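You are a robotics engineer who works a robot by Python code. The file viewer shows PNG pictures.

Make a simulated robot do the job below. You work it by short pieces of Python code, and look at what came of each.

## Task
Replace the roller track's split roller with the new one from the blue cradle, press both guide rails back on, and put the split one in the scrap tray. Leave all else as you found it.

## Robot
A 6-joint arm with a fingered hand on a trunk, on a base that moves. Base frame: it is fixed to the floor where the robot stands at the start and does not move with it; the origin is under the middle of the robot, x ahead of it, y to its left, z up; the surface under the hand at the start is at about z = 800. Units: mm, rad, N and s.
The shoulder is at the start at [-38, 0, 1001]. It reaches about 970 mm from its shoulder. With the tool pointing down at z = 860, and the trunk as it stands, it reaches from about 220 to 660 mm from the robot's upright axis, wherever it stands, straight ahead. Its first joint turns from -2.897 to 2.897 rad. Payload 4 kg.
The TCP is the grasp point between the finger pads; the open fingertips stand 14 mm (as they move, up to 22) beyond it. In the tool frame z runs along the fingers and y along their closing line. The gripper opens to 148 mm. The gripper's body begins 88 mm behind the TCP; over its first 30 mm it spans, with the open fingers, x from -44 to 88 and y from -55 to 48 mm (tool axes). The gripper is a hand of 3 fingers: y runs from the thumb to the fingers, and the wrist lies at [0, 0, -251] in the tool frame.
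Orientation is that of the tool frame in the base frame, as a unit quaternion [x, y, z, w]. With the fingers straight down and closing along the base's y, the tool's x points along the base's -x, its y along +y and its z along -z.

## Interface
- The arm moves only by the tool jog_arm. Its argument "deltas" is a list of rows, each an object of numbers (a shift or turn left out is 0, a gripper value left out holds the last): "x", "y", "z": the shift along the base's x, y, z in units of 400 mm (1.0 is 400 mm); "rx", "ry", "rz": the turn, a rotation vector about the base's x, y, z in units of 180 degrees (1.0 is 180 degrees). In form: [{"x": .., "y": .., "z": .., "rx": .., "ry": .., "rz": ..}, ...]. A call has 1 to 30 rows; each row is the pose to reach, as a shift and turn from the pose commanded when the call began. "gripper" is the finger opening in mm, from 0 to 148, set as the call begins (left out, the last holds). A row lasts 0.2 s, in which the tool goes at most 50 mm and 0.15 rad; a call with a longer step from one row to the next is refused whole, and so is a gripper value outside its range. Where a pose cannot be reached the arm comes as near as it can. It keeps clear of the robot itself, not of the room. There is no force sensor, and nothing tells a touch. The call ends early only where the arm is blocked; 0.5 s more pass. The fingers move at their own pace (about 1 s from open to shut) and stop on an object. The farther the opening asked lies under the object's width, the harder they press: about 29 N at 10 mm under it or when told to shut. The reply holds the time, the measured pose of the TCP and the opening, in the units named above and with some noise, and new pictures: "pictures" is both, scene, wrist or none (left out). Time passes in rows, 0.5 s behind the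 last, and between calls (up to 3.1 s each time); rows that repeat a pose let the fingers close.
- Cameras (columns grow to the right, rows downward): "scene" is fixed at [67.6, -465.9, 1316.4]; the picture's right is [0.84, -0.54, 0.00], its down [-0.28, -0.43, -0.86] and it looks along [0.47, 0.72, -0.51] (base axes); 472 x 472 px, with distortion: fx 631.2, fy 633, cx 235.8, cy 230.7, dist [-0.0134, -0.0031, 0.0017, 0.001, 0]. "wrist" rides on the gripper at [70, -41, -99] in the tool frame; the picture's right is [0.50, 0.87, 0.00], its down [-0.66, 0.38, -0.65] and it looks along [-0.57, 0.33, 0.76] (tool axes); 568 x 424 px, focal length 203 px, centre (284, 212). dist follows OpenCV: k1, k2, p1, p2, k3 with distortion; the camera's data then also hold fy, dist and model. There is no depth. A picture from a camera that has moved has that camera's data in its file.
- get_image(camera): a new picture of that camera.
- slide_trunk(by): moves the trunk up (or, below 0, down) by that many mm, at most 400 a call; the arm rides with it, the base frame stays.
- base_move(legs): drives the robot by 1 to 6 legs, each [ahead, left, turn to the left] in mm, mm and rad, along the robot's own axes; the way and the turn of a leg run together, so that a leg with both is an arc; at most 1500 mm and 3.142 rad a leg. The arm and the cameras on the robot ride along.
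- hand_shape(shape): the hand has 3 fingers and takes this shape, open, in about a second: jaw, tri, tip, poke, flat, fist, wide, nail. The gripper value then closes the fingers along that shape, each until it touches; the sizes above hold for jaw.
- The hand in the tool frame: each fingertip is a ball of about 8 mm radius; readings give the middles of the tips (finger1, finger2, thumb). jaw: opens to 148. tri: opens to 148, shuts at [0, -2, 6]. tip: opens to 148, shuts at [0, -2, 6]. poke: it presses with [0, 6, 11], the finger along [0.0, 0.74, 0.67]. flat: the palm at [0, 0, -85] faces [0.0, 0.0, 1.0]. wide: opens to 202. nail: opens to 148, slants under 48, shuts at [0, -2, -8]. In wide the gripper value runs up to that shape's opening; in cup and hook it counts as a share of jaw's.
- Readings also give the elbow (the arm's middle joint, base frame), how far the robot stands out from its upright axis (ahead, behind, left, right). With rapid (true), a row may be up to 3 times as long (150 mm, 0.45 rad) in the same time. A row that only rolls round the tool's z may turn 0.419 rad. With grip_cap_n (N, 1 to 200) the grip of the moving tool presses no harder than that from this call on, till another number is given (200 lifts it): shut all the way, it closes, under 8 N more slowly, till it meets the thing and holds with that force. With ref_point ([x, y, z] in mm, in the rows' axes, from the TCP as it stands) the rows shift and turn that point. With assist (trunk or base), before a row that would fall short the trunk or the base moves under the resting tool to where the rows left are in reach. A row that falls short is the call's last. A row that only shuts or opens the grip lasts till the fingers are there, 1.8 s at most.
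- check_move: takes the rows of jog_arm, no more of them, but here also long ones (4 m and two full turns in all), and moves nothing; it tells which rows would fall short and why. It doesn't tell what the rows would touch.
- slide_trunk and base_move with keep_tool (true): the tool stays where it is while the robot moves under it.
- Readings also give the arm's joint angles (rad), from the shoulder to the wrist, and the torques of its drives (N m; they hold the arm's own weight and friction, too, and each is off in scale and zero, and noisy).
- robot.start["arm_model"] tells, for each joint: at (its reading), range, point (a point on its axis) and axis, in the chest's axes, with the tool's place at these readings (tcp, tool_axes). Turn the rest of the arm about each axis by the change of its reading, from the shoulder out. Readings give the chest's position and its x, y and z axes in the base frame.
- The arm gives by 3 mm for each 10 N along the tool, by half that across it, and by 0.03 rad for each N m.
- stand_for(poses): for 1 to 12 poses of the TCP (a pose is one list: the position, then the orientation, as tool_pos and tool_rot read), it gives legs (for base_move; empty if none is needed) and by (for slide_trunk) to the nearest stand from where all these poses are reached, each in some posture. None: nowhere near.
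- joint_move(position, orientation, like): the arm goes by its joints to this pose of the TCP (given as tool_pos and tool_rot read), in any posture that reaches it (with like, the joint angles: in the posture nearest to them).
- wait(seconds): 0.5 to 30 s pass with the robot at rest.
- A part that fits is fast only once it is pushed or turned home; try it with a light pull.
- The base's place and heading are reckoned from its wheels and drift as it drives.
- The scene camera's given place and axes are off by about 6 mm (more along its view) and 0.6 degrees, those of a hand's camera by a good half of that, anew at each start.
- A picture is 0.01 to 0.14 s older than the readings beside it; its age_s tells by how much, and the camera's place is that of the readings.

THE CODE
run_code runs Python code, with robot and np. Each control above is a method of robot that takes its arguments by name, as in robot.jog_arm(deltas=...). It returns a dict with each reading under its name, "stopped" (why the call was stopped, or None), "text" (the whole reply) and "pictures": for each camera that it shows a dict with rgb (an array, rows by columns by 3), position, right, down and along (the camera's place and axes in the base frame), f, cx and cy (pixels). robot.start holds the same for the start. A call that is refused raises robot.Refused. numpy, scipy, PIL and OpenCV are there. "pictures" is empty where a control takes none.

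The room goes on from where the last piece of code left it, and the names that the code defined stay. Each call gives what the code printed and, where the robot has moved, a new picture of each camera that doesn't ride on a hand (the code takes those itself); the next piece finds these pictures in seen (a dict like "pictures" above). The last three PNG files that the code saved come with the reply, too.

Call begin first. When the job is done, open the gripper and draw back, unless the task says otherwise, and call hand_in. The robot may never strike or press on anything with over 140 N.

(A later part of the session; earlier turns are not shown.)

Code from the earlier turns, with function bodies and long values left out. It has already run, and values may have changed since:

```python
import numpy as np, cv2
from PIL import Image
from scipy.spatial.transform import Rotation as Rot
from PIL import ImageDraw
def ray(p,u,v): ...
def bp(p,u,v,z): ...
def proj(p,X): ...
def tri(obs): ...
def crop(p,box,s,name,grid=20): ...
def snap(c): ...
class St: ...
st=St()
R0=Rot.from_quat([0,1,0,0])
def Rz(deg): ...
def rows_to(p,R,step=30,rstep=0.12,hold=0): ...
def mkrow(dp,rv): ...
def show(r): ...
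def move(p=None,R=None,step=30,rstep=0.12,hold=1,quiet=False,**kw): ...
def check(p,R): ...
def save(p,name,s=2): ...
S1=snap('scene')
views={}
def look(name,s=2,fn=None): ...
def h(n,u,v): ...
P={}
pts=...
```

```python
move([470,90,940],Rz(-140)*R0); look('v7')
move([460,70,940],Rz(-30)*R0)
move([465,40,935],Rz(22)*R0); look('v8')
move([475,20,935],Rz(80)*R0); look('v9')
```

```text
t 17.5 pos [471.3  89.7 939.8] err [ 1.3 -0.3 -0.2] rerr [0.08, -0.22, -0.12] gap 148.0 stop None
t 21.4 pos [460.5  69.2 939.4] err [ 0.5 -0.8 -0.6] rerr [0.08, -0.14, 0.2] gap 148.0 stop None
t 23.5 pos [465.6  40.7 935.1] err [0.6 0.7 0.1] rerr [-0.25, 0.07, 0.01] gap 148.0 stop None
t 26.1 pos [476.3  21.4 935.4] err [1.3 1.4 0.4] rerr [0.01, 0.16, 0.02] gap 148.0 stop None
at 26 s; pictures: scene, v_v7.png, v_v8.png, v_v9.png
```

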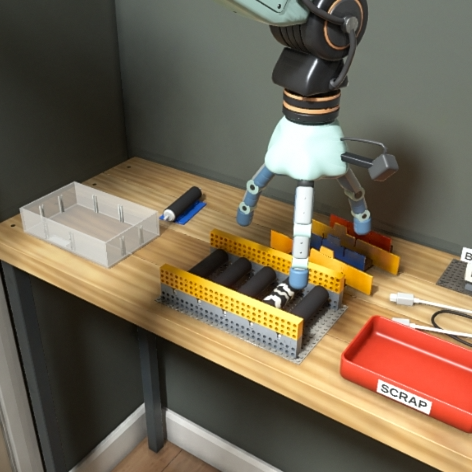

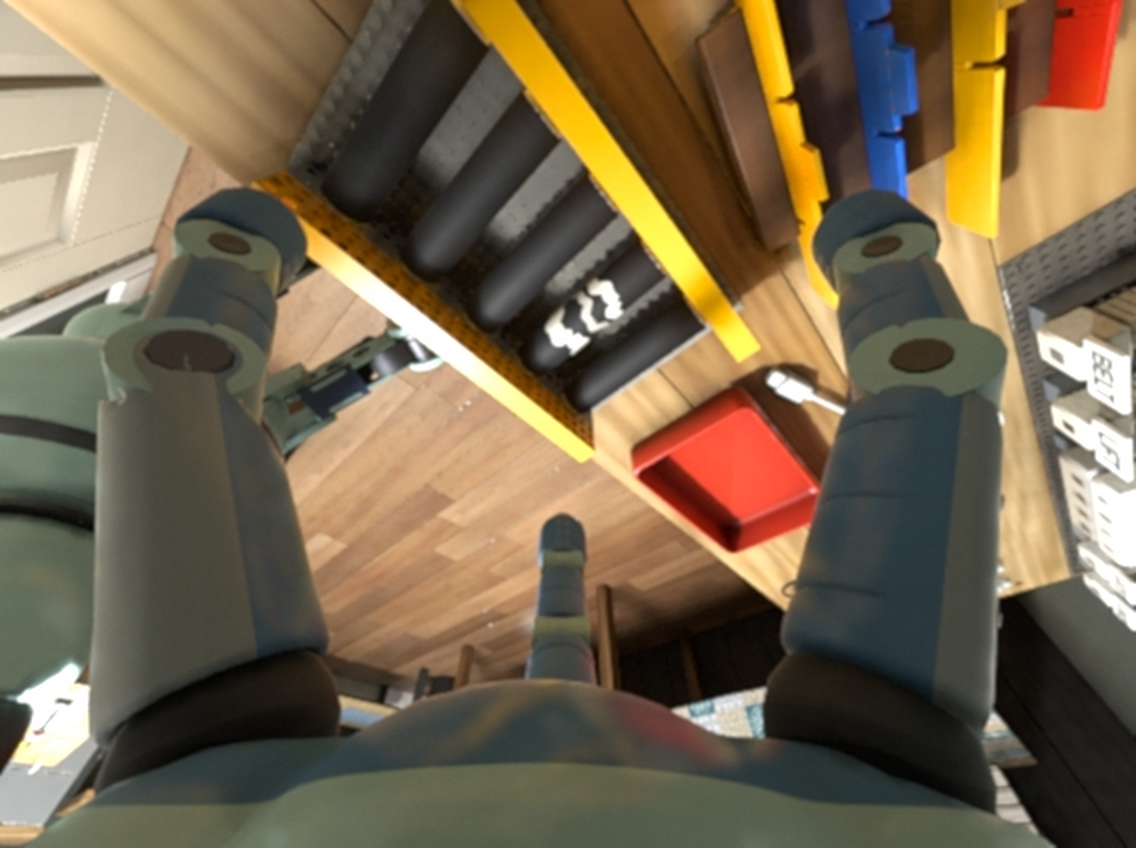

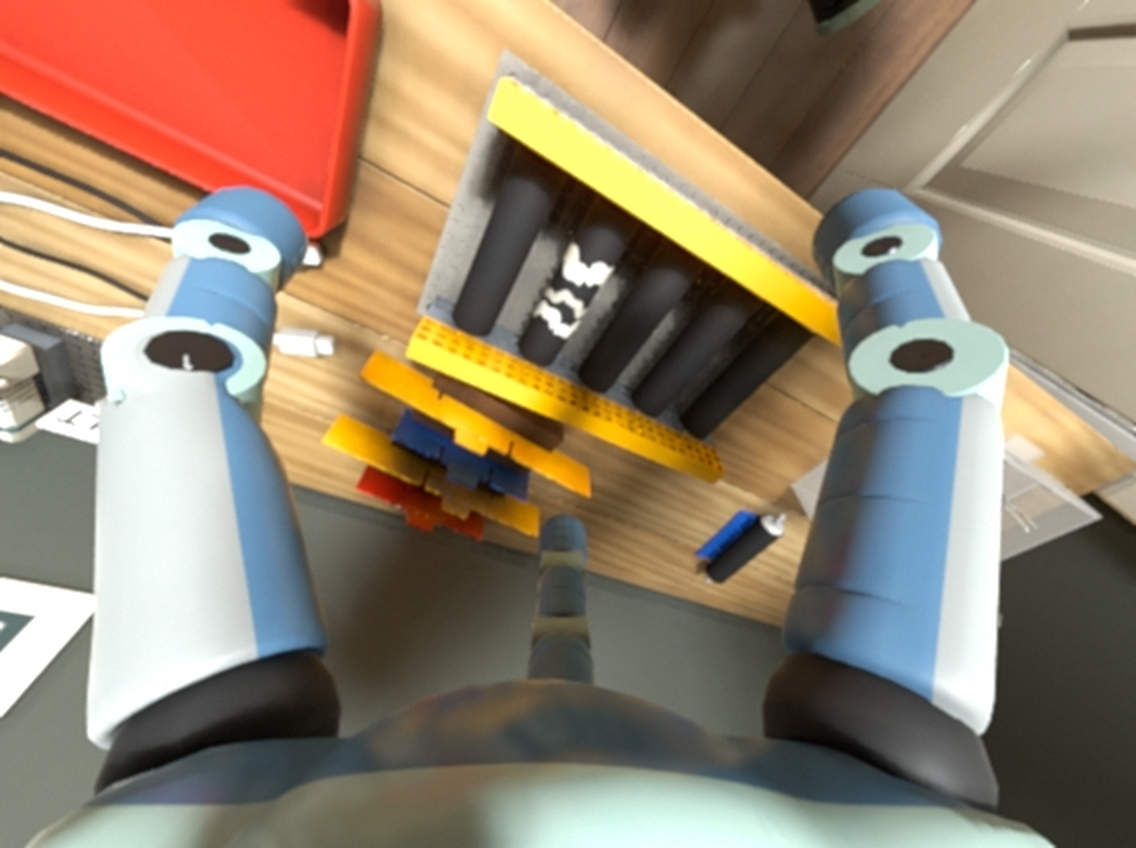

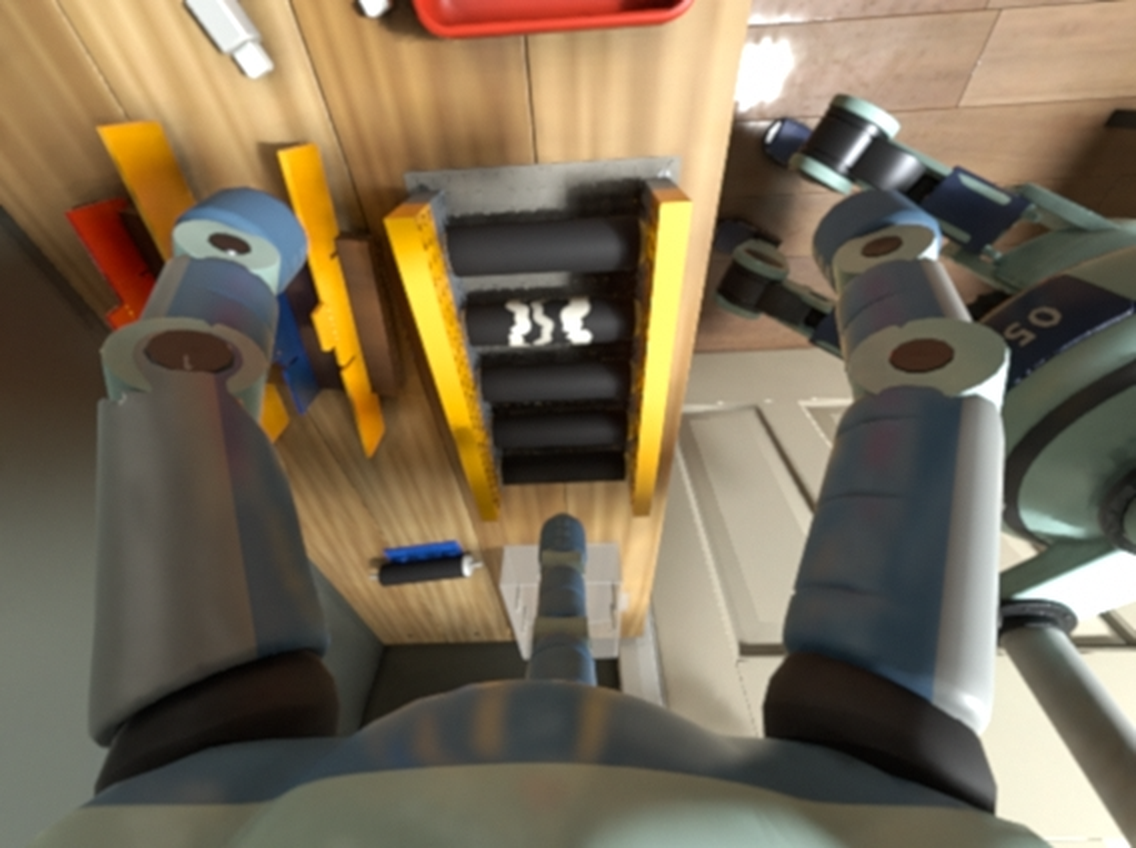

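```python
from scipy.optimize import least_squares
def g(n,u,v): return (n,(u-.5)/2,(v-.5)/2)
obs={
'nR_out':[g('v0',388,135),g('v1',299,167),g('v2',353,367),g('v3',397,363),g('v4',386,425),g('v5',483,472),g('v6',737,408),g('v7',583,462),g('v8',501,77),g('v9',692,202)],
'nR_in':[g('v0',394,167),g('v1',312,208),g('v2',360,393),g('v3',422,374),g('v4',406,432),g('v5',501,471),g('v6',741,391),g('v8',487,118),g('v9',660,202)],
'nL_out':[g('v0',810,127),g('v1',928,158),g('v5',385,31),g('v6',373,413),g('v9',648,515)],
'nL_in':[g('v0',802,159),g('v5',421,30),g('v6',367,396),g('v9',634,515)],
'fR_in':[g('v0',438,337),g('v1',397,422),g('v2',420,525),g('v3',590,441),g('v4',553,484),g('v5',656,470),g('v6',808,183),g('v7',738,362),g('v8',411,339),g('v9',414,217)],
'fR_out':[g('v0',441,355),g('v1',403,442),g('v3',608,450),g('v4',568,491),g('v5',674,470),g('v6',820,143),g('v7',761,348),g('v8',406,356),g('v9',385,218)],
'fL_in':[g('v0',747,335),g('v1',803,417),g('v2',769,521),g('v5',738,21),g('v6',277,194),g('v9',496,520)],
'fL_out':[g('v0',743,351),g('v1',796,436),g('v2',764,534),g('v4',826,193),g('v5',775,20),g('v6',262,156),g('v9',481,520)],
'bnR':[g('v0',402,115),g('v1',336,129),g('v2',374,302),g('v8',505,50),g('v9',680,157)],
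'bnL':[g('v0',785,108),g('v1',872,120),g('v2',816,295),g('v5',409,14)],
'bfR':[g('v6',787,113),g('v8',418,312),g('v9',405,172)],
'bfL':[g('v5',745,3),g('v6',302,125)],
}
def camM(p): return np.stack([p['right'],p['down'],p['along']],1)
def corr(p,m):
    # m: 3 shift in camera axes, 3 rotvec in camera axes, f scale
    M=camM(p); q=dict(p); q['position']=np.array(p['position'])+M@m[:3]
    M2=M@Rot.from_rotvec(m[3:6]).as_matrix(); q['right'],q['down'],q['along']=M2.T
    if len(m)>6: q['f']=p['f']*(1+m[6])
    return q
keys=list(obs)
X0=np.array([tri([(views[n],u,v) for n,u,v in obs[k]])[0] for k in keys])
def res(x):
    m=x[:6];X=x[6:].reshape(-1,3);out=[]
    cv={n:corr(views[n],m) for n in views}
    for k,Xk in zip(keys,X):
        for n,u,v in obs[k]: out+=list(proj(cv[n],Xk)[0]-[u,v])
    return np.r_[out,m[:3]/4,m[3:]/0.008]
s=least_squares(res,np.r_[np.zeros(6),X0.ravel()],loss='soft_l1')
np.set_printoptions(precision=2,suppress=True)
mount=s.x[:6];print(mount[:3],np.degrees(mount[3:]),np.std(s.fun))
P=dict(zip(keys,s.x[6:].reshape(-1,3)))
for k in keys: print(k,P[k],[ (n,np.round(proj(corr(views[n],mount),P[k])[0]-[u,v],1).tolist()) for n,u,v in obs[k]])
```

```text
[3.19 7.45 3.52] [-0.3  -0.23  0.09] 0.6909132721151406
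nR_out [438.4  -27.83 853.93] [('v0', [-0.8, 0.3]), ('v1', [0.2, 0.1]), ('v2', [-0.7, 0.6]), ('v3', [-0.8, -0.9]), ('v4', [-0.1, 0.2]), ('v5', [0.1, -0.5]), ('v6', [-0.9, 0.1]), ('v7', [-0.6, -0.7]), ('v8', [-0.0, 2.1]), ('v9', [1.2, -1.7])]
nR_in [450.   -23.17 854.45] [('v0', [-0.5, -0.9]), ('v1', [1.0, 0.4]), ('v2', [0.5, -0.1]), ('v3', [-1.0, -0.8]), ('v4', [0.2, 0.9]), ('v5', [0.4, 0.3]), ('v6', [0.2, 0.1]), ('v8', [-0.2, 1.2]), ('v9', [1.6, -0.9])]
nL_out [357.6  166.21 852.14] [('v0', [-0.5, 1.3]), ('v1', [0.7, -0.1]), ('v5', [-0.4, 0.2]), ('v6', [-0.0, -1.3]), ('v9', [1.0, -0.5])]
nL_in [368.77 170.83 853.09] [('v0', [-0.6, -0.2]), ('v5', [-0.4, 0.2]), ('v6', [-0.9, -0.5]), ('v9', [-0.1, 0.3])]
fR_in [542.68  15.88 853.67] [('v0', [-0.3, 0.7]), ('v1', [0.2, 0.5]), ('v2', [-0.2, 0.7]), ('v3', [0.3, 0.5]), ('v4', [0.3, 0.9]), ('v5', [-1.0, -0.4]), ('v6', [-0.4, 0.2]), ('v7', [0.2, -0.8]), ('v8', [1.0, -0.5]), ('v9', [0.5, -1.3])]
fR_out [554.23  20.68 854.23] [('v0', [0.1, -0.1]), ('v1', [0.4, -0.3]), ('v3', [0.3, 0.1]), ('v4', [0.7, 0.7]), ('v5', [-0.4, -0.1]), ('v6', [0.2, 1.1]), ('v7', [-0.1, -0.5]), ('v8', [0.0, 0.6]), ('v9', [-0.3, -0.8])]
fL_in [462.29 210.36 852.19] [('v0', [-0.1, 0.0]), ('v1', [1.1, 1.0]), ('v2', [-0.5, 0.9]), ('v5', [-1.7, -0.2]), ('v6', [0.2, -1.7]), ('v9', [1.1, -0.4])]
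fL_out [473.32 214.97 852.37] [('v0', [-0.4, -0.2]), ('v1', [0.5, 0.1]), ('v2', [-1.0, 0.3]), ('v4', [0.9, 0.4]), ('v5', [-1.4, -0.2]), ('v6', [-0.0, -0.4]), ('v9', [0.7, -0.1])]
bnR [435.89 -36.92 802.24] [('v0', [-0.7, -0.9]), ('v1', [0.7, 0.3]), ('v2', [-0.0, 0.4]), ('v8', [0.3, 1.0]), ('v9', [2.0, -1.2])]
bnL [349.08 171.23 798.51] [('v0', [0.3, -0.5]), ('v1', [-0.3, 0.4]), ('v2', [0.1, 0.0]), ('v5', [-0.1, 0.0])]
bfR [562.38  16.2  800.02] [('v6', [-0.2, 0.2]), ('v8', [0.2, 0.5]), ('v9', [-0.1, -0.5])]
bfL [475.19 224.28 801.4 ] [('v5', [-0.2, 0.1]), ('v6', [-0.2, -0.1])]
at 26 s; pictures: none, as the robot has not moved
```

```python
C=np.mean([P[k] for k in keys[:8]],0); print(C)
d=(P['nL_out']+P['nL_in']+P['fL_in']+P['fL_out']-P['nR_out']-P['nR_in']-P['fR_in']-P['fR_out'])/4
TH=np.degrees(np.arctan2(d[1],d[0]))-90; print(TH,np.linalg.norm(d))
def T(a,b,z):
    t=np.radians(TH); a=np.asarray(a,float);b=np.asarray(b,float)
    return np.stack(np.broadcast_arrays(C[0]+a*np.cos(t)-b*np.sin(t),C[1]+a*np.sin(t)+b*np.cos(t),np.asarray(z,float)),-1)
def Ti(X):
    t=np.radians(TH);X=np.asarray(X,float);x=X[...,0]-C[0];y=X[...,1]-C[1]
    return np.stack([x*np.cos(t)+y*np.sin(t),-x*np.sin(t)+y*np.cos(t),X[...,2]],-1)
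for k in keys: print(k,Ti(P[k]))
def ortho(p,z,ar=(-150,320),br=(-400,520),s=1.5,name='o.png',grid=50):
    a=np.arange(ar[1],ar[0],-1/s);b=np.arange(br[1],br[0],-1/s)
    B,A=np.meshgrid(b,a);X=T(A,B,z).reshape(-1,3)
    uv=proj(p,X).reshape(A.shape+(2,)).astype(np.float32)
    uv[((X-p['position'])@p['along']).reshape(A.shape)<=0]=-10
    im=Image.fromarray(cv2.remap(p['rgb'],uv[...,0],uv[...,1],cv2.INTER_CUBIC)); d=ImageDraw.Draw(im)
    if grid:
      for aa in range(int(np.ceil(ar[0]/grid))*grid,ar[1],grid):
        for bb in range(int(np.ceil(br[0]/grid))*grid,br[1],grid):
            x=(br[1]-bb)*s;y=(ar[1]-aa)*s;d.line([x-3,y,x+3,y],fill=(0,255,0));d.line([x,y-3,x,y+3],fill=(0,255,0))
        d.text((2,(ar[1]-aa)*s),str(aa),fill=(0,255,255))
      for bb in range(int(np.ceil(br[0]/grid))*grid,br[1],grid): d.text(((br[1]-bb)*s,2),str(bb),fill=(0,255,255))
    if name: im.save(name)
    return im
def cv_(n): return corr(views[n],mount)
ortho(cv_('v0'),800,name='o1.png'); ortho(S1,800,name='o2.png')
p=views['v1']; im=Image.fromarray(p['rgb']).resize((1136,848),Image.BICUBIC); d=ImageDraw.Draw(im)
for q,col in ((p,'red'),(cv_('v1'),'lime')):
    for t in p['tips']:
        X=p['tp']+Rot.from_quat(p['tq']).apply(t); uv=proj(q,X)[0]*2+.5; r=8*203.4*2/((X-q['position'])@q['along'])
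        d.ellipse([uv[0]-r,uv[1]-r,uv[0]+r,uv[1]+r],outline=col)
im.save('a.png')
```

```text
[455.91  93.49 853.26]
22.598328082634225 210.35929009482007
nR_out [ -62.78 -105.27  853.93]
nR_in [ -50.29 -105.44  854.45]
nL_out [-62.82 104.91 852.14]
nL_in [-50.73 104.89 853.09]
fR_in [  50.28 -105.    853.67]
fR_out [  62.79 -105.    854.23]
fL_in [ 50.8  105.45 852.19]
fL_out [ 62.75 105.46 852.37]
bnR [ -68.6  -112.71  802.24]
bnL [-68.76 112.82 798.51]
bfR [  68.59 -112.27  800.02]
bfL [ 68.05 113.34 801.4 ]
at 26 s; pictures: o1.png, o2.png, a.png
```

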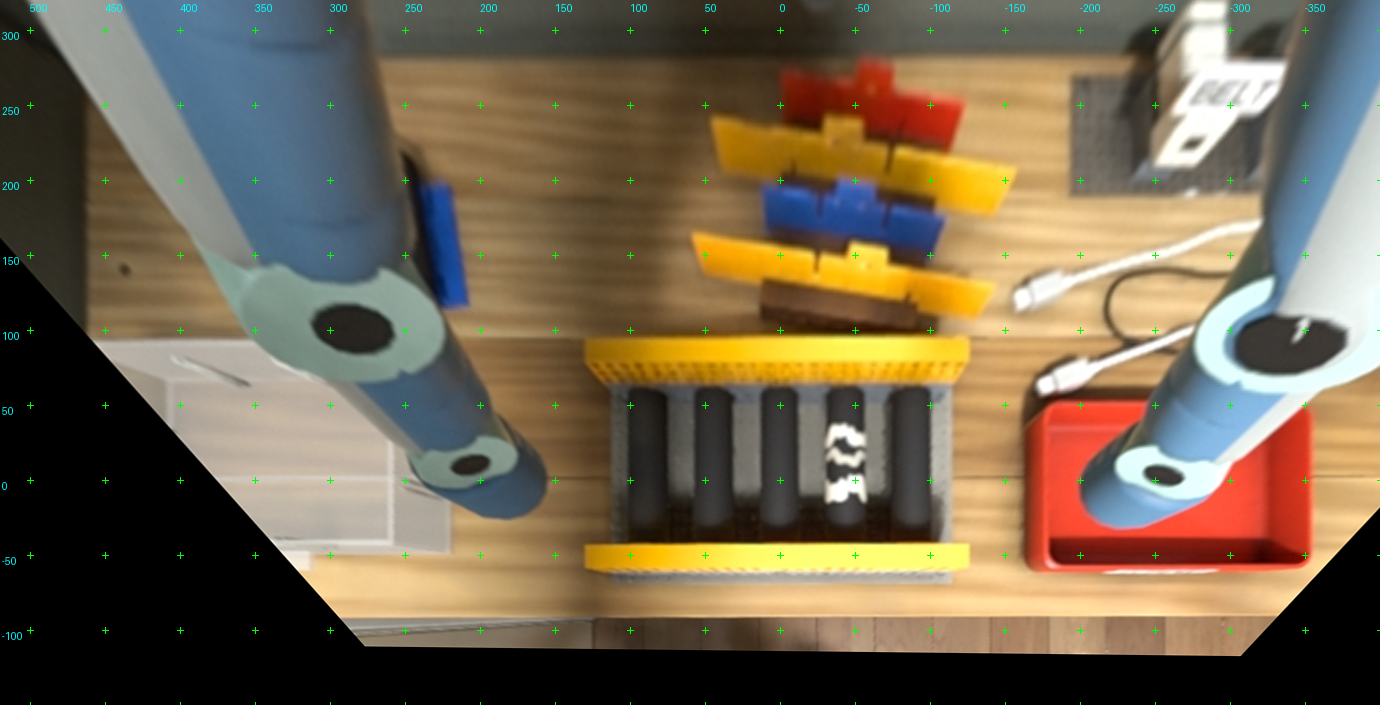

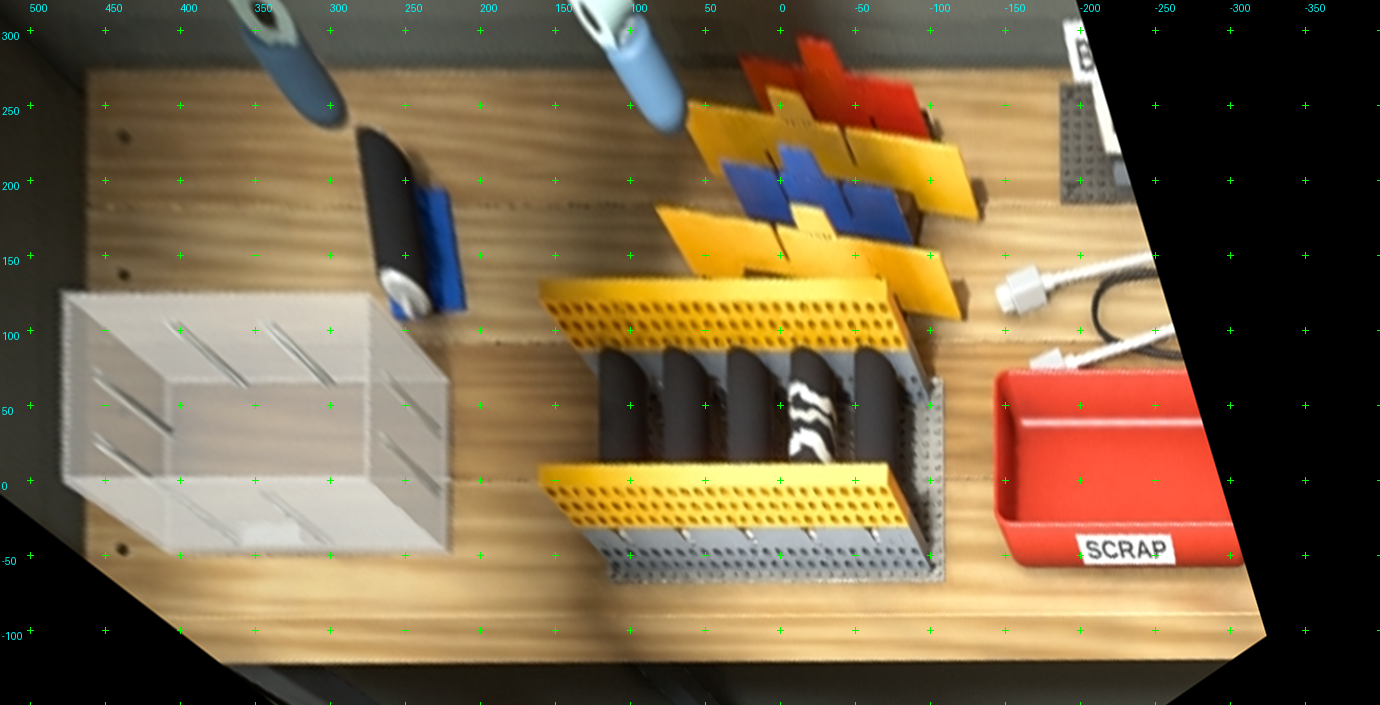

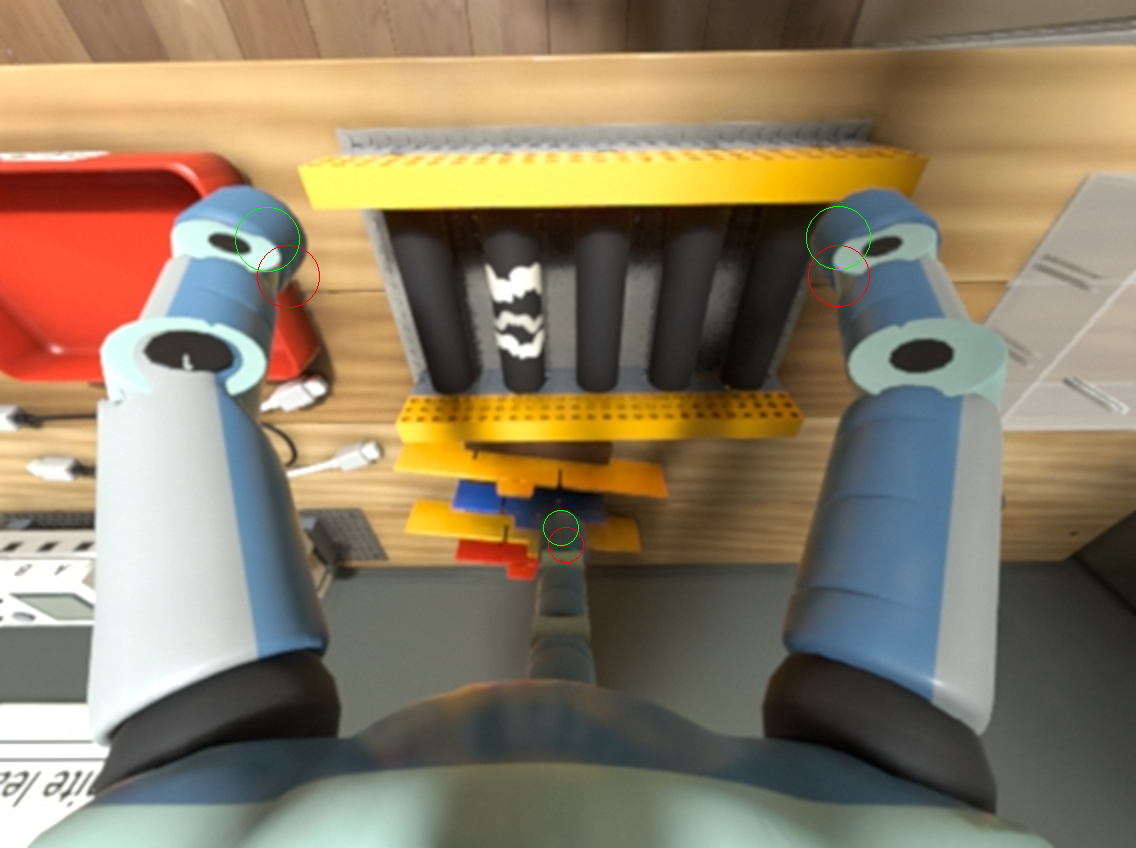

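```python
from scipy.ndimage import map_coordinates, gaussian_filter, gaussian_filter1d
def fingermask():
    m=Image.new('L',(1136,848),0);d=ImageDraw.Draw(m)
    d.polygon([(160,215),(240,175),(315,215),(315,270),(285,310),(285,430),(345,650),(345,740),(80,848),(80,330)],fill=1)
    d.polygon([(805,215),(870,178),(950,215),(1018,330),(1010,848),(760,740),(775,620),(835,400),(805,270)],fill=1)
    d.rectangle([525,503,598,700],fill=1); d.rectangle([0,680,1136,848],fill=1)
    return np.array(m.resize((568,424),Image.NEAREST))>0
FM=fingermask()
def edge_meas(p,A,B,n=20,w=3,mask=None,thr=6,t0=0.04,t1=0.96):
    img=p['rgb'].astype(float); out=[]
    for t in np.linspace(t0,t1,n):
        X=A+(B-A)*t
        if (X-p['position'])@p['along']<20: continue
        uv,uv2=proj(p,[X,X+(B-A)*1e-3]); tg=(uv2-uv);tg/=np.linalg.norm(tg);nr=np.array([-tg[1],tg[0]])
        H,W=img.shape[:2]
        if not(4<uv[0]<W-5 and 4<uv[1]<H-5): continue
        if mask is not None and mask[int(uv[1]),int(uv[0])]: continue
        s=np.arange(-w-1,w+1.01,0.25)
        pr=np.mean([np.stack([map_coordinates(img[...,c],[uv[1]+s*nr[1]+k*tg[1],uv[0]+s*nr[0]+k*tg[0]],order=1) for c in range(3)],1) for k in(-1,0,1)],0)
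        gm=np.linalg.norm(gaussian_filter1d(pr,2.5,axis=0,order=1,mode='nearest'),axis=1)*4
        i=np.argmax(gm[4:-4])+4
        if gm[i]<thr or i==4 or i==len(s)-5: continue
        off=s[i]+0.25*0.5*(gm[i-1]-gm[i+1])/(gm[i-1]-2*gm[i]+gm[i+1])
        out.append((t,uv+off*nr,nr,gm[i]))
    return out
def Tf(g,a,b,z):
    t=np.radians(g[2]); return np.array([g[0]+a*np.cos(t)-b*np.sin(t),g[1]+a*np.sin(t)+b*np.cos(t),z])
def segs(g):
    zt,L,ai,ao,zb,La,Lb=g[3:10];S=[]
    for sg in(-1,1):
        S+=[(Tf(g,sg*ai,-L,zt),Tf(g,sg*ai,L,zt)),(Tf(g,sg*ao,-L,zt),Tf(g,sg*ao,L,zt)),(Tf(g,sg*ai,-L,zt),Tf(g,sg*ao,-L,zt)),(Tf(g,sg*ai,L,zt),Tf(g,sg*ao,L,zt))]
    return S
def silh(p,g):
    # keep only the edges that are silhouettes (adjacent side face hidden)
    c=Ti(p['position']);ai,ao,L=g[5],g[6],g[4];k=[]
    for sg in(-1,1):
        k+=[sg*c[0]>ai+3, sg*c[0]<ao-3, c[1]>-L+3, c[1]<L-3]
    return k
g0=np.array([C[0],C[1],TH,853.3,105,50.5,62.7,801,68.5,112.7])
names=['v%d'%i for i in range(10)]
def vcorr(p,e):
    q=dict(p);Rr=Rot.from_rotvec(e[3:]);q['position']=p['tp']+e[:3]+Rr.apply(p['position']-p['tp'])
    for k in('right','down','along'): q[k]=Rr.apply(p[k])
    return q
x=np.r_[mount,0,g0[:7],np.zeros(6*10)]
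for it in range(3):
    M=[]
    gg=np.r_[x[7:14],g0[7:]]
    for i,n in enumerate(names):
        p=corr(vcorr(views[n],x[14+6*i:20+6*i]),x[:7])
        for j,((A,B),k) in enumerate(zip(segs(gg),silh(p,gg))):
            if not k: continue
            e=edge_meas(p,A,B,n=24 if j%4<2 else 4,mask=FM,w=3 if it==0 else 2,t0=.04 if j%4<2 else .25,t1=.96 if j%4<2 else .75)
            if e: M.append((i,j,np.array([a[0] for a in e]),np.array([a[1] for a in e]),np.array([a[2] for a in e])))
    def res(x):
        gg=np.r_[x[7:14],g0[7:]];S=segs(gg);out=[]
        ps=[corr(vcorr(views[n],x[14+6*i:20+6*i]),x[:7]) for i,n in enumerate(names)]
        for i,j,t,uv,nr in M:
            A,B=S[j];out.append(((proj(ps[i],A+(B-A)*t[:,None])-uv)*nr).sum(1)/0.5)
        e=x[14:].reshape(-1,6)
        return np.r_[np.concatenate(out),x[:3]/5,x[3:6]/0.008,x[6]/0.004,(e[:,:3]/0.4).ravel(),(e[:,3:]/0.002).ravel()]
    s=least_squares(res,x,loss='soft_l1',x_scale='jac');x=s.x
    print(it,np.std(s.fun),x[:3],np.degrees(x[3:6]),x[6]*100,x[7:14])
e=x[14:].reshape(-1,6);print(np.c_[e[:,:3],np.degrees(e[:,3:])])
cov=np.linalg.inv(s.jac.T@s.jac);print(np.sqrt(np.diag(cov))[:14])
xcal=x.copy()
```

```text
0 0.6264931918809317 [1.92 4.37 7.09] [-0.23  0.19  0.14] 0.07905997629414749 [455.97  93.38  22.9  848.76 105.38  50.13  63.28]
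1 0.5354341035286293 [1.91 4.38 7.09] [-0.22  0.2   0.11] 0.06533115004422796 [455.96  93.37  22.92 848.73 105.41  50.14  63.3 ]
2 0.5324371883265391 [1.89 4.39 7.09] [-0.22  0.2   0.11] 0.07110555244657507 [455.96  93.37  22.92 848.71 105.42  50.14  63.3 ]
[[ 0.01 -0.19  0.1  -0.01 -0.03 -0.03]
 [-0.11  0.32  0.22  0.15 -0.    0.03]
 [-0.18 -0.07  0.03 -0.01 -0.06  0.07]
 [-0.37 -0.05 -0.17  0.03  0.1  -0.03]
 [ 0.36 -0.16  0.62  0.04 -0.09  0.22]
 [-0.24 -0.26 -0.48 -0.    0.09 -0.04]
 [ 0.06 -0.   -0.07  0.19 -0.04 -0.07]
 [ 0.38  0.3  -1.09  0.09 -0.08  0.08]
 [ 0.59  0.45  0.21  0.2  -0.03 -0.05]
 [-0.21 -0.12  0.07  0.04  0.01 -0.06]]
[0.68 6.02 6.99 0.   0.   0.   0.   0.23 0.24 0.31 9.21 0.48 0.28 0.31]
at 26 s; pictures: none, as the robot has not moved
```

```python
TH=22.92; C[:2]=[455.96,93.37]
ea=T(1,0,0)-T(0,0,0); eb=T(0,1,0)-T(0,0,0); ez=np.array([0,0,1.])
def tilt(ax,deg): return Rot.from_rotvec(np.array(ax)*np.radians(deg))
move(T(0,0,965),Rz(-8)*R0)
print(check(T(10,0,960),tilt(eb,25)*Rz(-8)*R0))
print(check(T(-10,0,960),tilt(eb,-25)*Rz(-8)*R0))
print(check(T(0,0,960),tilt(ea,25)*Rz(-98)*R0))
print(check(T(0,0,960),tilt(ea,-25)*Rz(-98)*R0))
```

```text
t 29.4 pos [455.3  92.9 964.1] err [-0.66 -0.47 -0.9 ] rerr [0.11, -0.01, -0.15] gap 148.0 stop None
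every row is in reach
fingertips at the last pose, as now bent (base frame): [[402.0, 149.0, 971.0], [533.0, 124.0, 919.0], [456.0, 17.0, 972.0]]
every row is in reach
fingertips at the last pose, as now bent (base frame): [[389.0, 143.0, 937.0], [519.0, 119.0, 989.0], [442.0, 11.0, 936.0]]
every row is in reach
fingertips at the last pose, as now bent (base frame): [[508.0, 157.0, 971.0], [483.0, 27.0, 919.0], [376.0, 104.0, 972.0]]
every row is in reach
fingertips at the last pose, as now bent (base frame): [[510.0, 153.0, 937.0], [485.0, 22.0, 989.0], [378.0, 99.0, 936.0]]
at 29 s; pictures: scene
```

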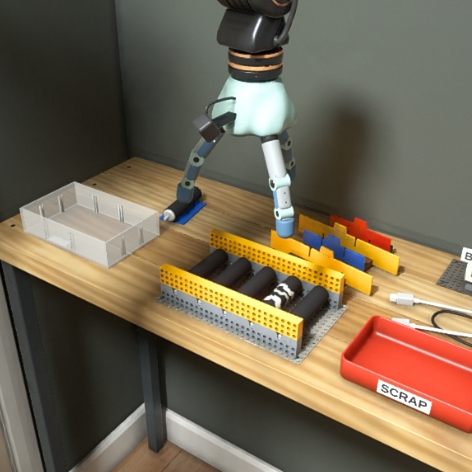

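```python
move(T(-20,0,950),tilt(eb,18)*Rz(-8)*R0,hold=3); look('v10')
move(T(0,0,950),tilt(eb,-27)*Rz(-8)*R0,hold=3); look('v11')
move(T(0,0,960),Rz(-98)*R0)
move(T(0,0,955),tilt(ea,-25)*Rz(-98)*R0,hold=3); look('v12')
move(T(0,0,955),tilt(ea,25)*Rz(-98)*R0,hold=3); look('v13')
move(T(0,0,955),Rz(TH-90)*R0)
names=['v%d'%i for i in range(14)]
x=np.r_[xcal,np.zeros(24)]
for it in range(3):
    M=[]
    gg=np.r_[x[7:14],g0[7:]]
    for i,n in enumerate(names):
        p=corr(vcorr(views[n],x[14+6*i:20+6*i]),x[:7])
        for j,((A,B),k) in enumerate(zip(segs(gg),silh(p,gg))):
            if not k: continue
            e=edge_meas(p,A,B,n=24 if j%4<2 else 4,mask=FM,w=4 if it==0 else 2,t0=.04 if j%4<2 else .25,t1=.96 if j%4<2 else .75)
            if e: M.append((i,j,np.array([a[0] for a in e]),np.array([a[1] for a in e]),np.array([a[2] for a in e])))
    s=least_squares(res,x,loss='soft_l1',x_scale='jac');x=s.x
    print(it,np.std(s.fun),x[:3],np.degrees(x[3:6]),x[6]*100,x[7:14])
e=x[14:].reshape(-1,6);print(np.c_[e[:,:3],np.degrees(e[:,3:])])
cov=np.linalg.inv(s.jac.T@s.jac);print(np.sqrt(np.diag(cov))[:14])
```

```text
t 30.7 pos [437.4  87.8 950.3] err [-0.14  2.22  0.3 ] rerr [0.19, 0.04, -0.16] gap 148.0 stop None
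t 33.1 pos [457.1  94.3 951.8] err [1.14 0.93 1.8 ] rerr [-0.14, -0.06, -0.29] gap 148.0 stop None
t 36.6 pos [457.3  94.2 961. ] err [1.34 0.83 1.  ] rerr [-0.06, 0.25, -0.03] gap 148.0 stop None
t 38.1 pos [457.3  94.2 956.7] err [1.34 0.83 1.7 ] rerr [0.24, -0.17, -0.17] gap 148.0 stop None
t 40.7 pos [457.1  94.  957.1] err [1.14 0.63 2.1 ] rerr [-0.05, 0.1, 0.13] gap 148.0 stop None
t 42.8 pos [455.7  94.4 956. ] err [-0.26  1.03  1.  ] rerr [0.03, 0.25, 0.08] gap 148.0 stop None
0 0.9147040851416406 [1.97 7.66 4.05] [-0.13  0.2   0.12] 0.08504018157514845 [455.78  93.31  22.9  853.13 105.27  49.9   63.28]
1 0.5479612292349957 [2.04 7.67 4.07] [-0.17  0.19  0.09] 0.020699934348983377 [455.79  93.27  22.94 853.42 105.17  49.94  63.18]
2 0.5478139789288738 [2.02 7.68 4.08] [-0.17  0.2   0.09] 0.011035596493730308 [455.79  93.27  22.94 853.43 105.17  49.94  63.18]
[[-0.07 -0.25 -0.1  -0.02 -0.01 -0.03]
 [-0.32  0.18  0.15  0.15 -0.01  0.03]
 [-0.26 -0.15  0.04 -0.01 -0.07  0.06]
 [-0.72 -0.05 -0.2   0.03  0.09 -0.02]
 [ 0.12 -0.29  0.61  0.03 -0.07  0.23]
 [-0.49 -0.32 -0.52 -0.01  0.1  -0.03]
 [-0.08 -0.   -0.19  0.18 -0.02 -0.07]
 [ 0.16  0.22 -1.33  0.07 -0.06  0.07]
 [ 0.48  0.38  0.14  0.21 -0.02 -0.05]
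 [-0.3  -0.13  0.04  0.04  0.02 -0.05]
 [ 0.43  0.13  1.52  0.   -0.03  0.02]
 [ 0.13 -0.1   0.03  0.01 -0.01 -0.05]
 [ 0.37  0.15  0.18  0.03 -0.01  0.03]
 [ 0.32  0.24 -0.15  0.06  0.   -0.02]]
[0.47 0.59 0.9  0.   0.   0.   0.   0.18 0.21 0.18 0.92 0.45 0.23 0.27]
at 43 s; pictures: scene, v_v11.png, v_v12.png, v_v13.png
```

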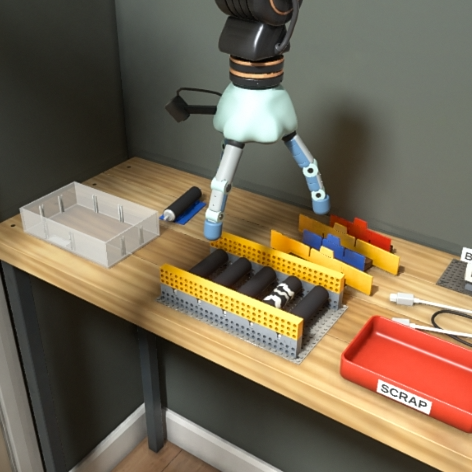

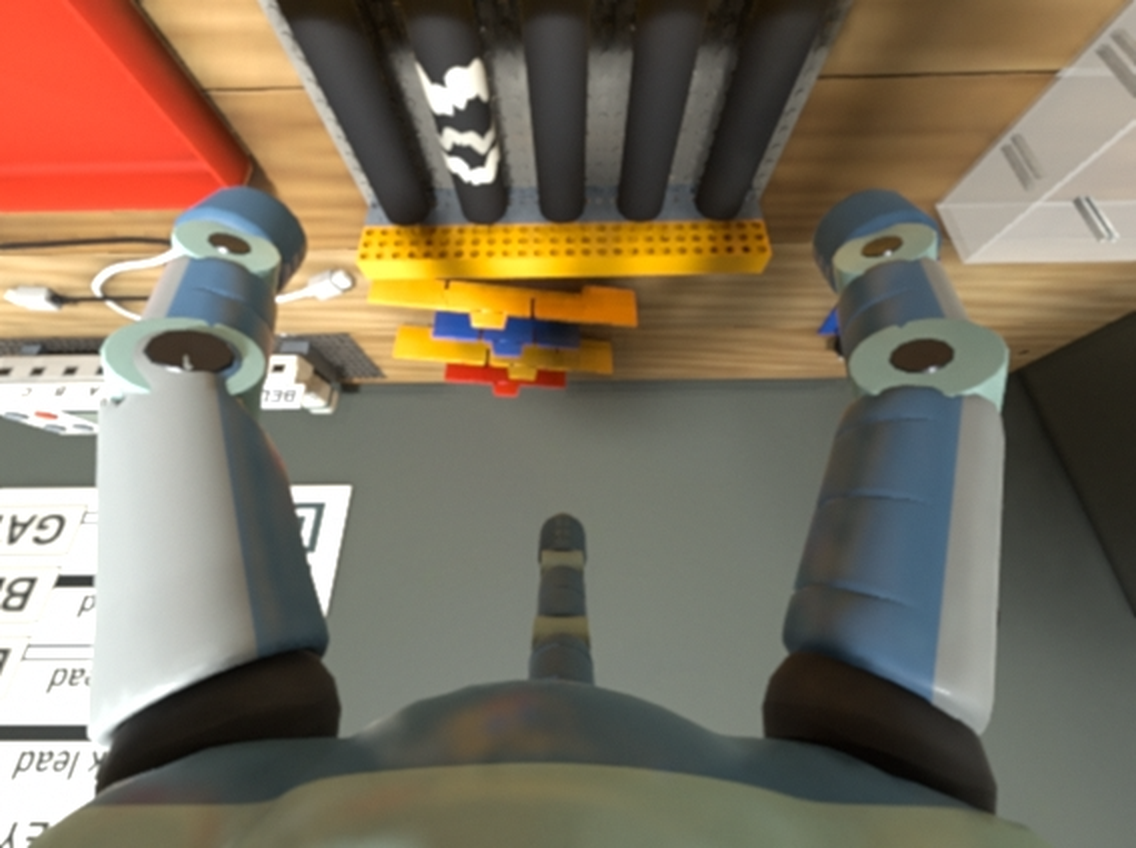

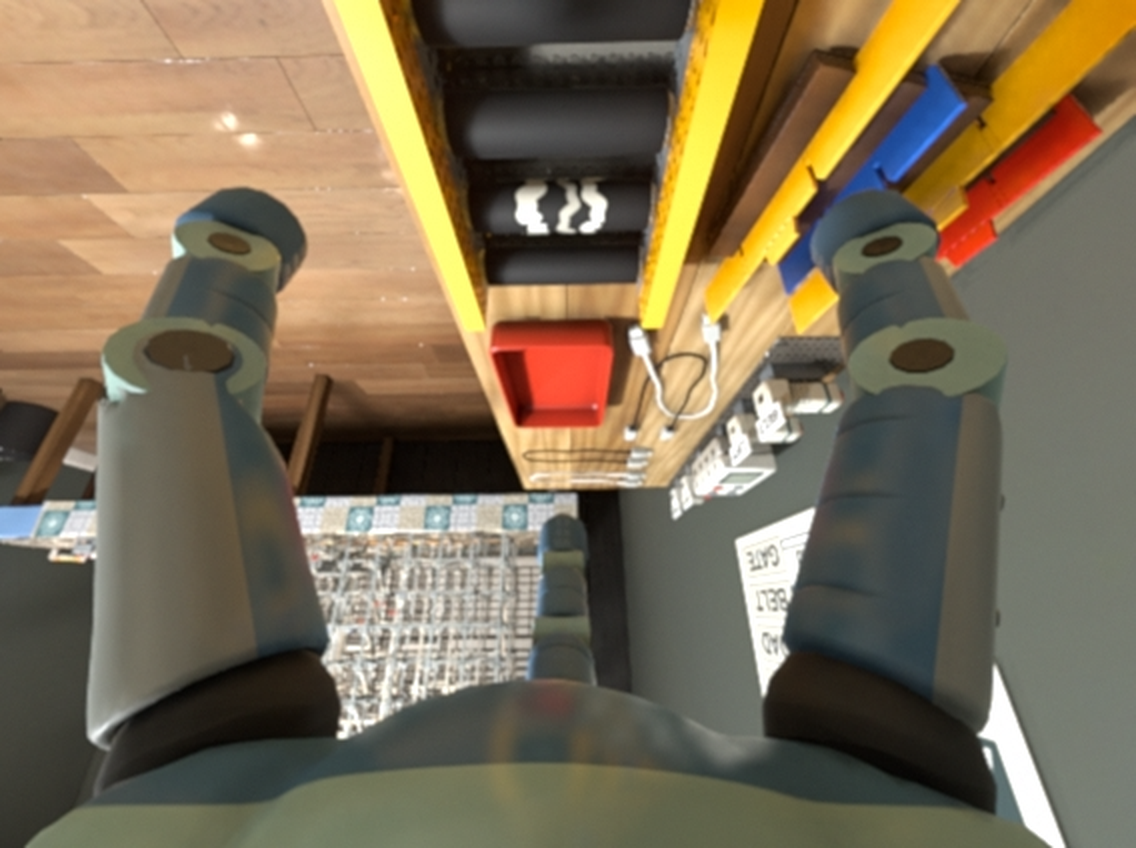

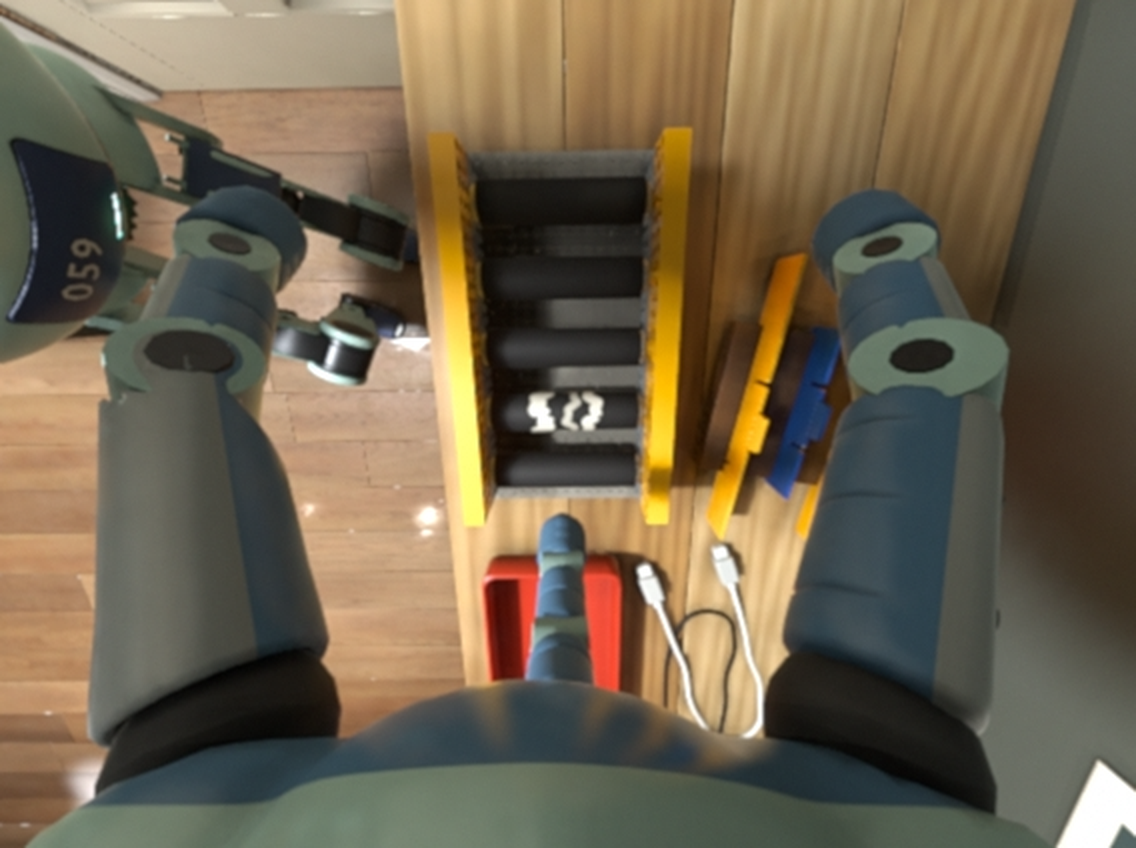

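```python
xcal=x.copy(); mount=x[:6].copy(); C[:2]=x[7:9]; TH=x[9]; ZT=853.4
ea=T(1,0,0)-T(0,0,0); eb=T(0,1,0)-T(0,0,0)
RR=Rz(TH-90)*R0
r=move(T(-52,0,920),RR,gripper=36,hold=4); print(r['fingertips'])
look('g0')
S2=snap('scene'); crop(S2,(140,130,380,380),4,'a.png')
# scene calibration points (from the 5x crop of S1)
def sc(x,y,box=(140,180),s=5): return (box[0]+(x+.5)/s-.5,box[1]+(y+.5)/s-.5)
sp=[(T(-62.8,-105,ZT),sc(793,711)),(T(-50.3,-105,ZT),sc(816,692)),(T(-62.8,105,ZT),sc(101,434)),(T(-50.3,105,ZT),sc(127,417)),
(T(62.8,-105,ZT),sc(1024,473)),(T(50.3,-105,ZT),sc(1005,489)),(T(50.3,105,ZT),sc(350,257)),(T(62.8,105,ZT),sc(373,243)),
(T(-68.5,-112.7,801),sc(795,920)),(T(68.5,-112.7,801),sc(1040,635)),(T(-68.5,112.7,801),sc(78,601))]
def rs(m): return np.r_[np.concatenate([proj(corr(S1,m),X)[0]-uv for X,uv in sp])/0.4,m[:3]/7,m[3:]/0.01]
s=least_squares(rs,np.zeros(6));smount=s.x;print(smount[:3],np.degrees(smount[3:]),s.fun[:22]*.4)
Sc=corr(S1,smount)
def onplane(p,u,v,axis,val):
    o,d=ray(p,u,v);n=[ea,eb,ez][axis];X0=T(val if axis==0 else 0,val if axis==1 else 0,val if axis==2 else 0)
    return Ti(o+d*((X0-o)@n)/(d@n))
for xy in [(789,802),(103,517),(783,885),(697,779),(557,717),(423,660),(297,604),(177,558)]: print(xy,onplane(Sc,*sc(*xy),0,-62.8))
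```

```text
t 44.6 pos [407.8  73.3 918.8] err [-0.1  0.3 -1.2] rerr [0.03, 0.25, -0.1] gap 48.4 stop None
[[25.3, 13.6, 6.1], [-25.1, 13.9, 6.0], [-0.1, -37.2, 6.7]]
[ -3.34   8.98 -12.67] [ 0.6   0.33 -0.28] [-0.36  1.42  0.21 -0.25 -0.39  0.49  0.42 -0.33  0.23 -0.54 -0.16  0.71
 -0.06  0.71  0.34  0.    0.1  -0.82  0.45 -0.76 -0.76 -0.66]
(789, 802) [ -62.8  -105.96  828.79]
(103, 517) [-62.8  105.46 827.33]
(783, 885) [ -62.8  -105.94  803.15]
(697, 779) [-62.8  -80.84 824.05]
(557, 717) [-62.8  -40.51 824.84]
(423, 660) [-62.8    0.04 824.89]
(297, 604) [-62.8   40.04 825.72]
(177, 558) [-62.8   80.06 824.11]
at 45 s; pictures: scene, v_g0.png, a.png
```

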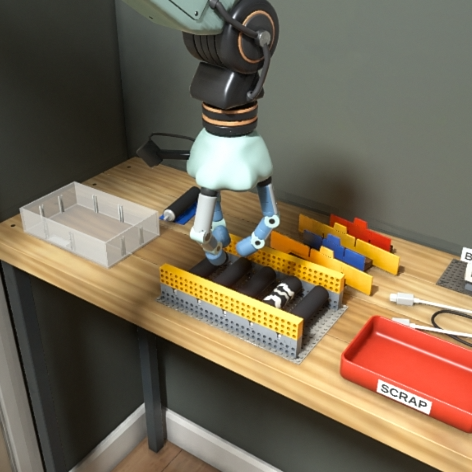

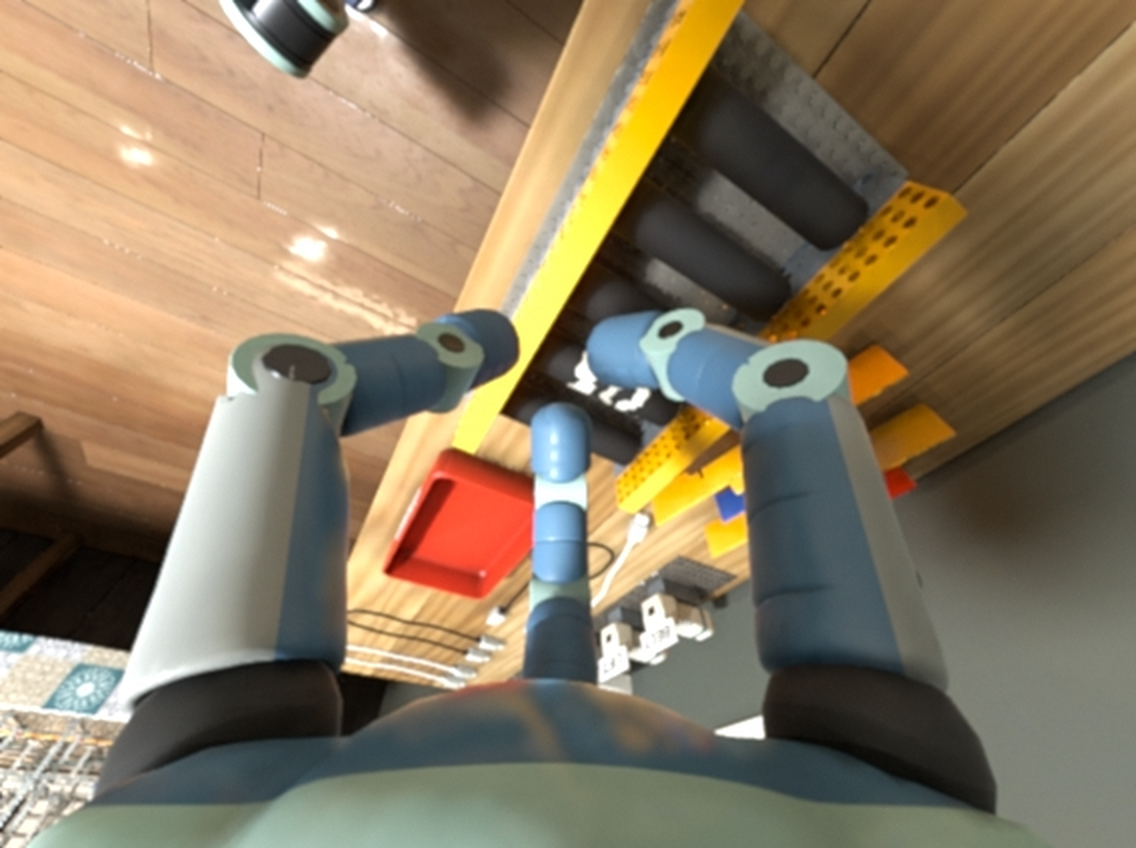

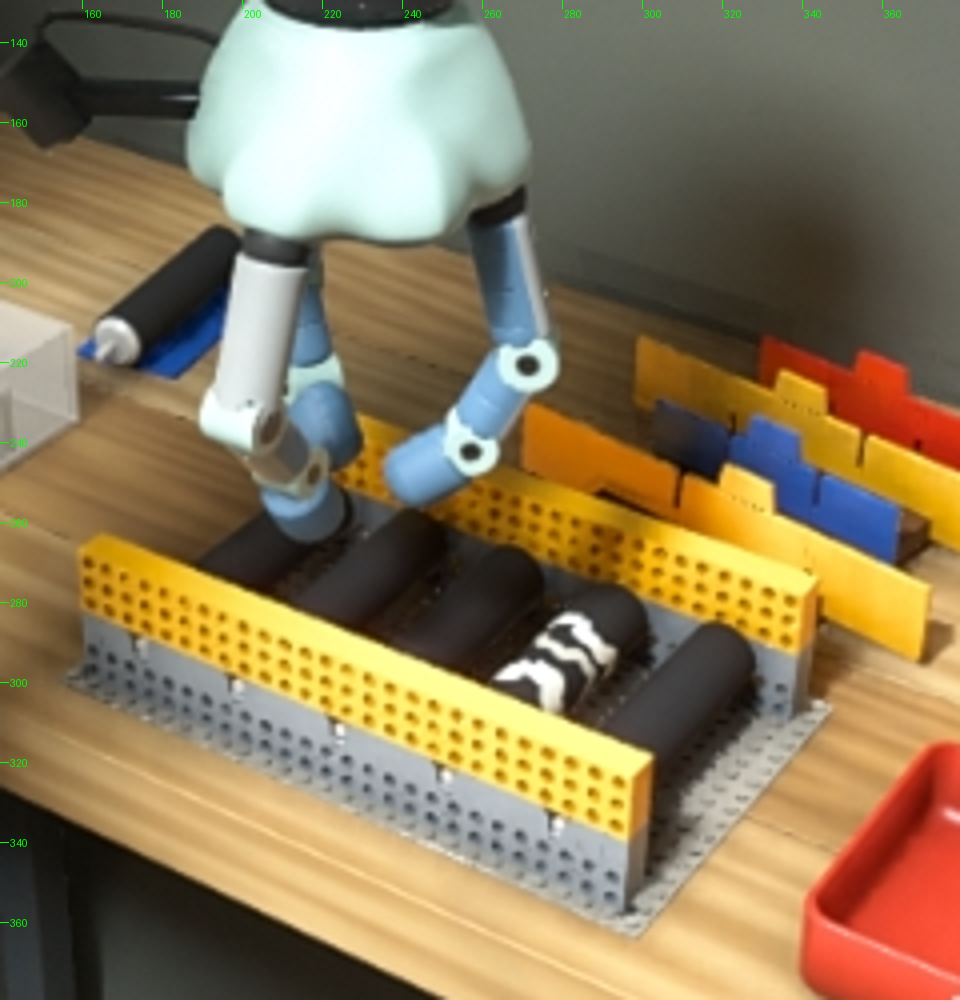

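```python
print(views['g0']['gap'],views['g0']['tips'])
move(T(-52,0,940),Rz(TH-20)*R0)
ims=[]
def handpic(label):
    S=snap('scene'); im=crop(S,(150,130,310,290),3,'/tmp/x.png',grid=0); ImageDraw.Draw(im).text((5,5),label,fill='red'); ims.append(im)
def sheet(ims,name,nc=3):
    w,h=ims[0].size; nr=(len(ims)+nc-1)//nc; o=Image.new('RGB',(w*nc,h*nr))
    for i,im in enumerate(ims): o.paste(im,((i%nc)*w,(i//nc)*h))
    o.save(name)
for sh in ['jaw','tri','tip','nail']:
    r=robot.hand_shape(shape=sh); print(sh,r['finger_gap'],r['fingertips'])
    for gp in (110,40,22):
        r=move(gripper=gp,hold=6,quiet=True); print('  ',gp,r['finger_gap'],r['fingertips']); handpic(sh+str(gp))
sheet(ims[:6],'a.png'); sheet(ims[6:],'b.png')
```

```text
35.1 [[19.0, 10.7, 4.9], [-18.8, 10.8, 5.4], [-0.8, -24.9, 5.4]]
t 47.9 pos [407.9  73.4 940.7] err [-0.   0.4  0.7] rerr [0.12, -0.11, -0.08] gap 35.7 stop None
jaw 138.7 [[70.2, 41.9, 6.2], [-69.6, 41.1, 6.2], [0.1, -80.6, 5.6]]
   110 106.7 [[53.8, 31.4, 5.5], [-54.1, 31.0, 6.8], [-0.3, -63.1, 6.0]]
   40 39.1 [[24.2, 14.2, 5.8], [-24.7, 14.1, 6.4], [0.2, -28.0, 6.6]]
   22 21.3 [[16.3, 8.8, 5.9], [-16.7, 8.5, 6.2], [0.0, -18.6, 5.9]]
tri 138.4 [[70.4, 41.5, 6.7], [-70.1, 41.7, 7.0], [0.0, -81.1, 5.9]]
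   110 108.7 [[54.1, 32.0, 6.1], [-54.2, 30.5, 6.1], [-0.7, -62.9, 5.4]]
   40 40.5 [[24.2, 14.2, 6.4], [-23.8, 14.2, 5.7], [-0.3, -28.0, 5.8]]
   22 21.8 [[15.8, 8.7, 4.8], [-16.2, 8.8, 5.3], [0.5, -18.8, 5.3]]
tip 137.3 [[69.0, 39.6, 5.9], [-70.3, 39.4, 6.2], [-0.6, -81.5, 6.0]]
   110 108.1 [[53.9, 32.0, 6.3], [-54.9, 31.0, 6.2], [0.1, -63.1, 6.1]]
   40 40.1 [[23.9, 13.5, 7.1], [-24.0, 14.5, 4.6], [-0.4, -28.2, 5.9]]
   22 22.0 [[16.6, 10.0, 5.8], [-16.9, 10.1, 5.6], [-0.1, -18.0, 5.9]]
nail 140.0 [[68.4, 40.3, 5.9], [-70.4, 40.0, 5.9], [0.0, -81.0, 7.5]]
   110 108.0 [[54.6, 32.2, 5.9], [-54.1, 31.0, 5.9], [-0.3, -62.9, 6.5]]
   40 38.9 [[24.6, 14.4, -8.3], [-24.1, 13.9, -7.7], [-0.1, -28.2, -8.3]]
   22 22.8 [[17.2, 8.7, -8.1], [-16.7, 10.0, -9.0], [0.3, -18.7, -7.5]]
at 82 s; pictures: scene, x.png, a.png, b.png
```

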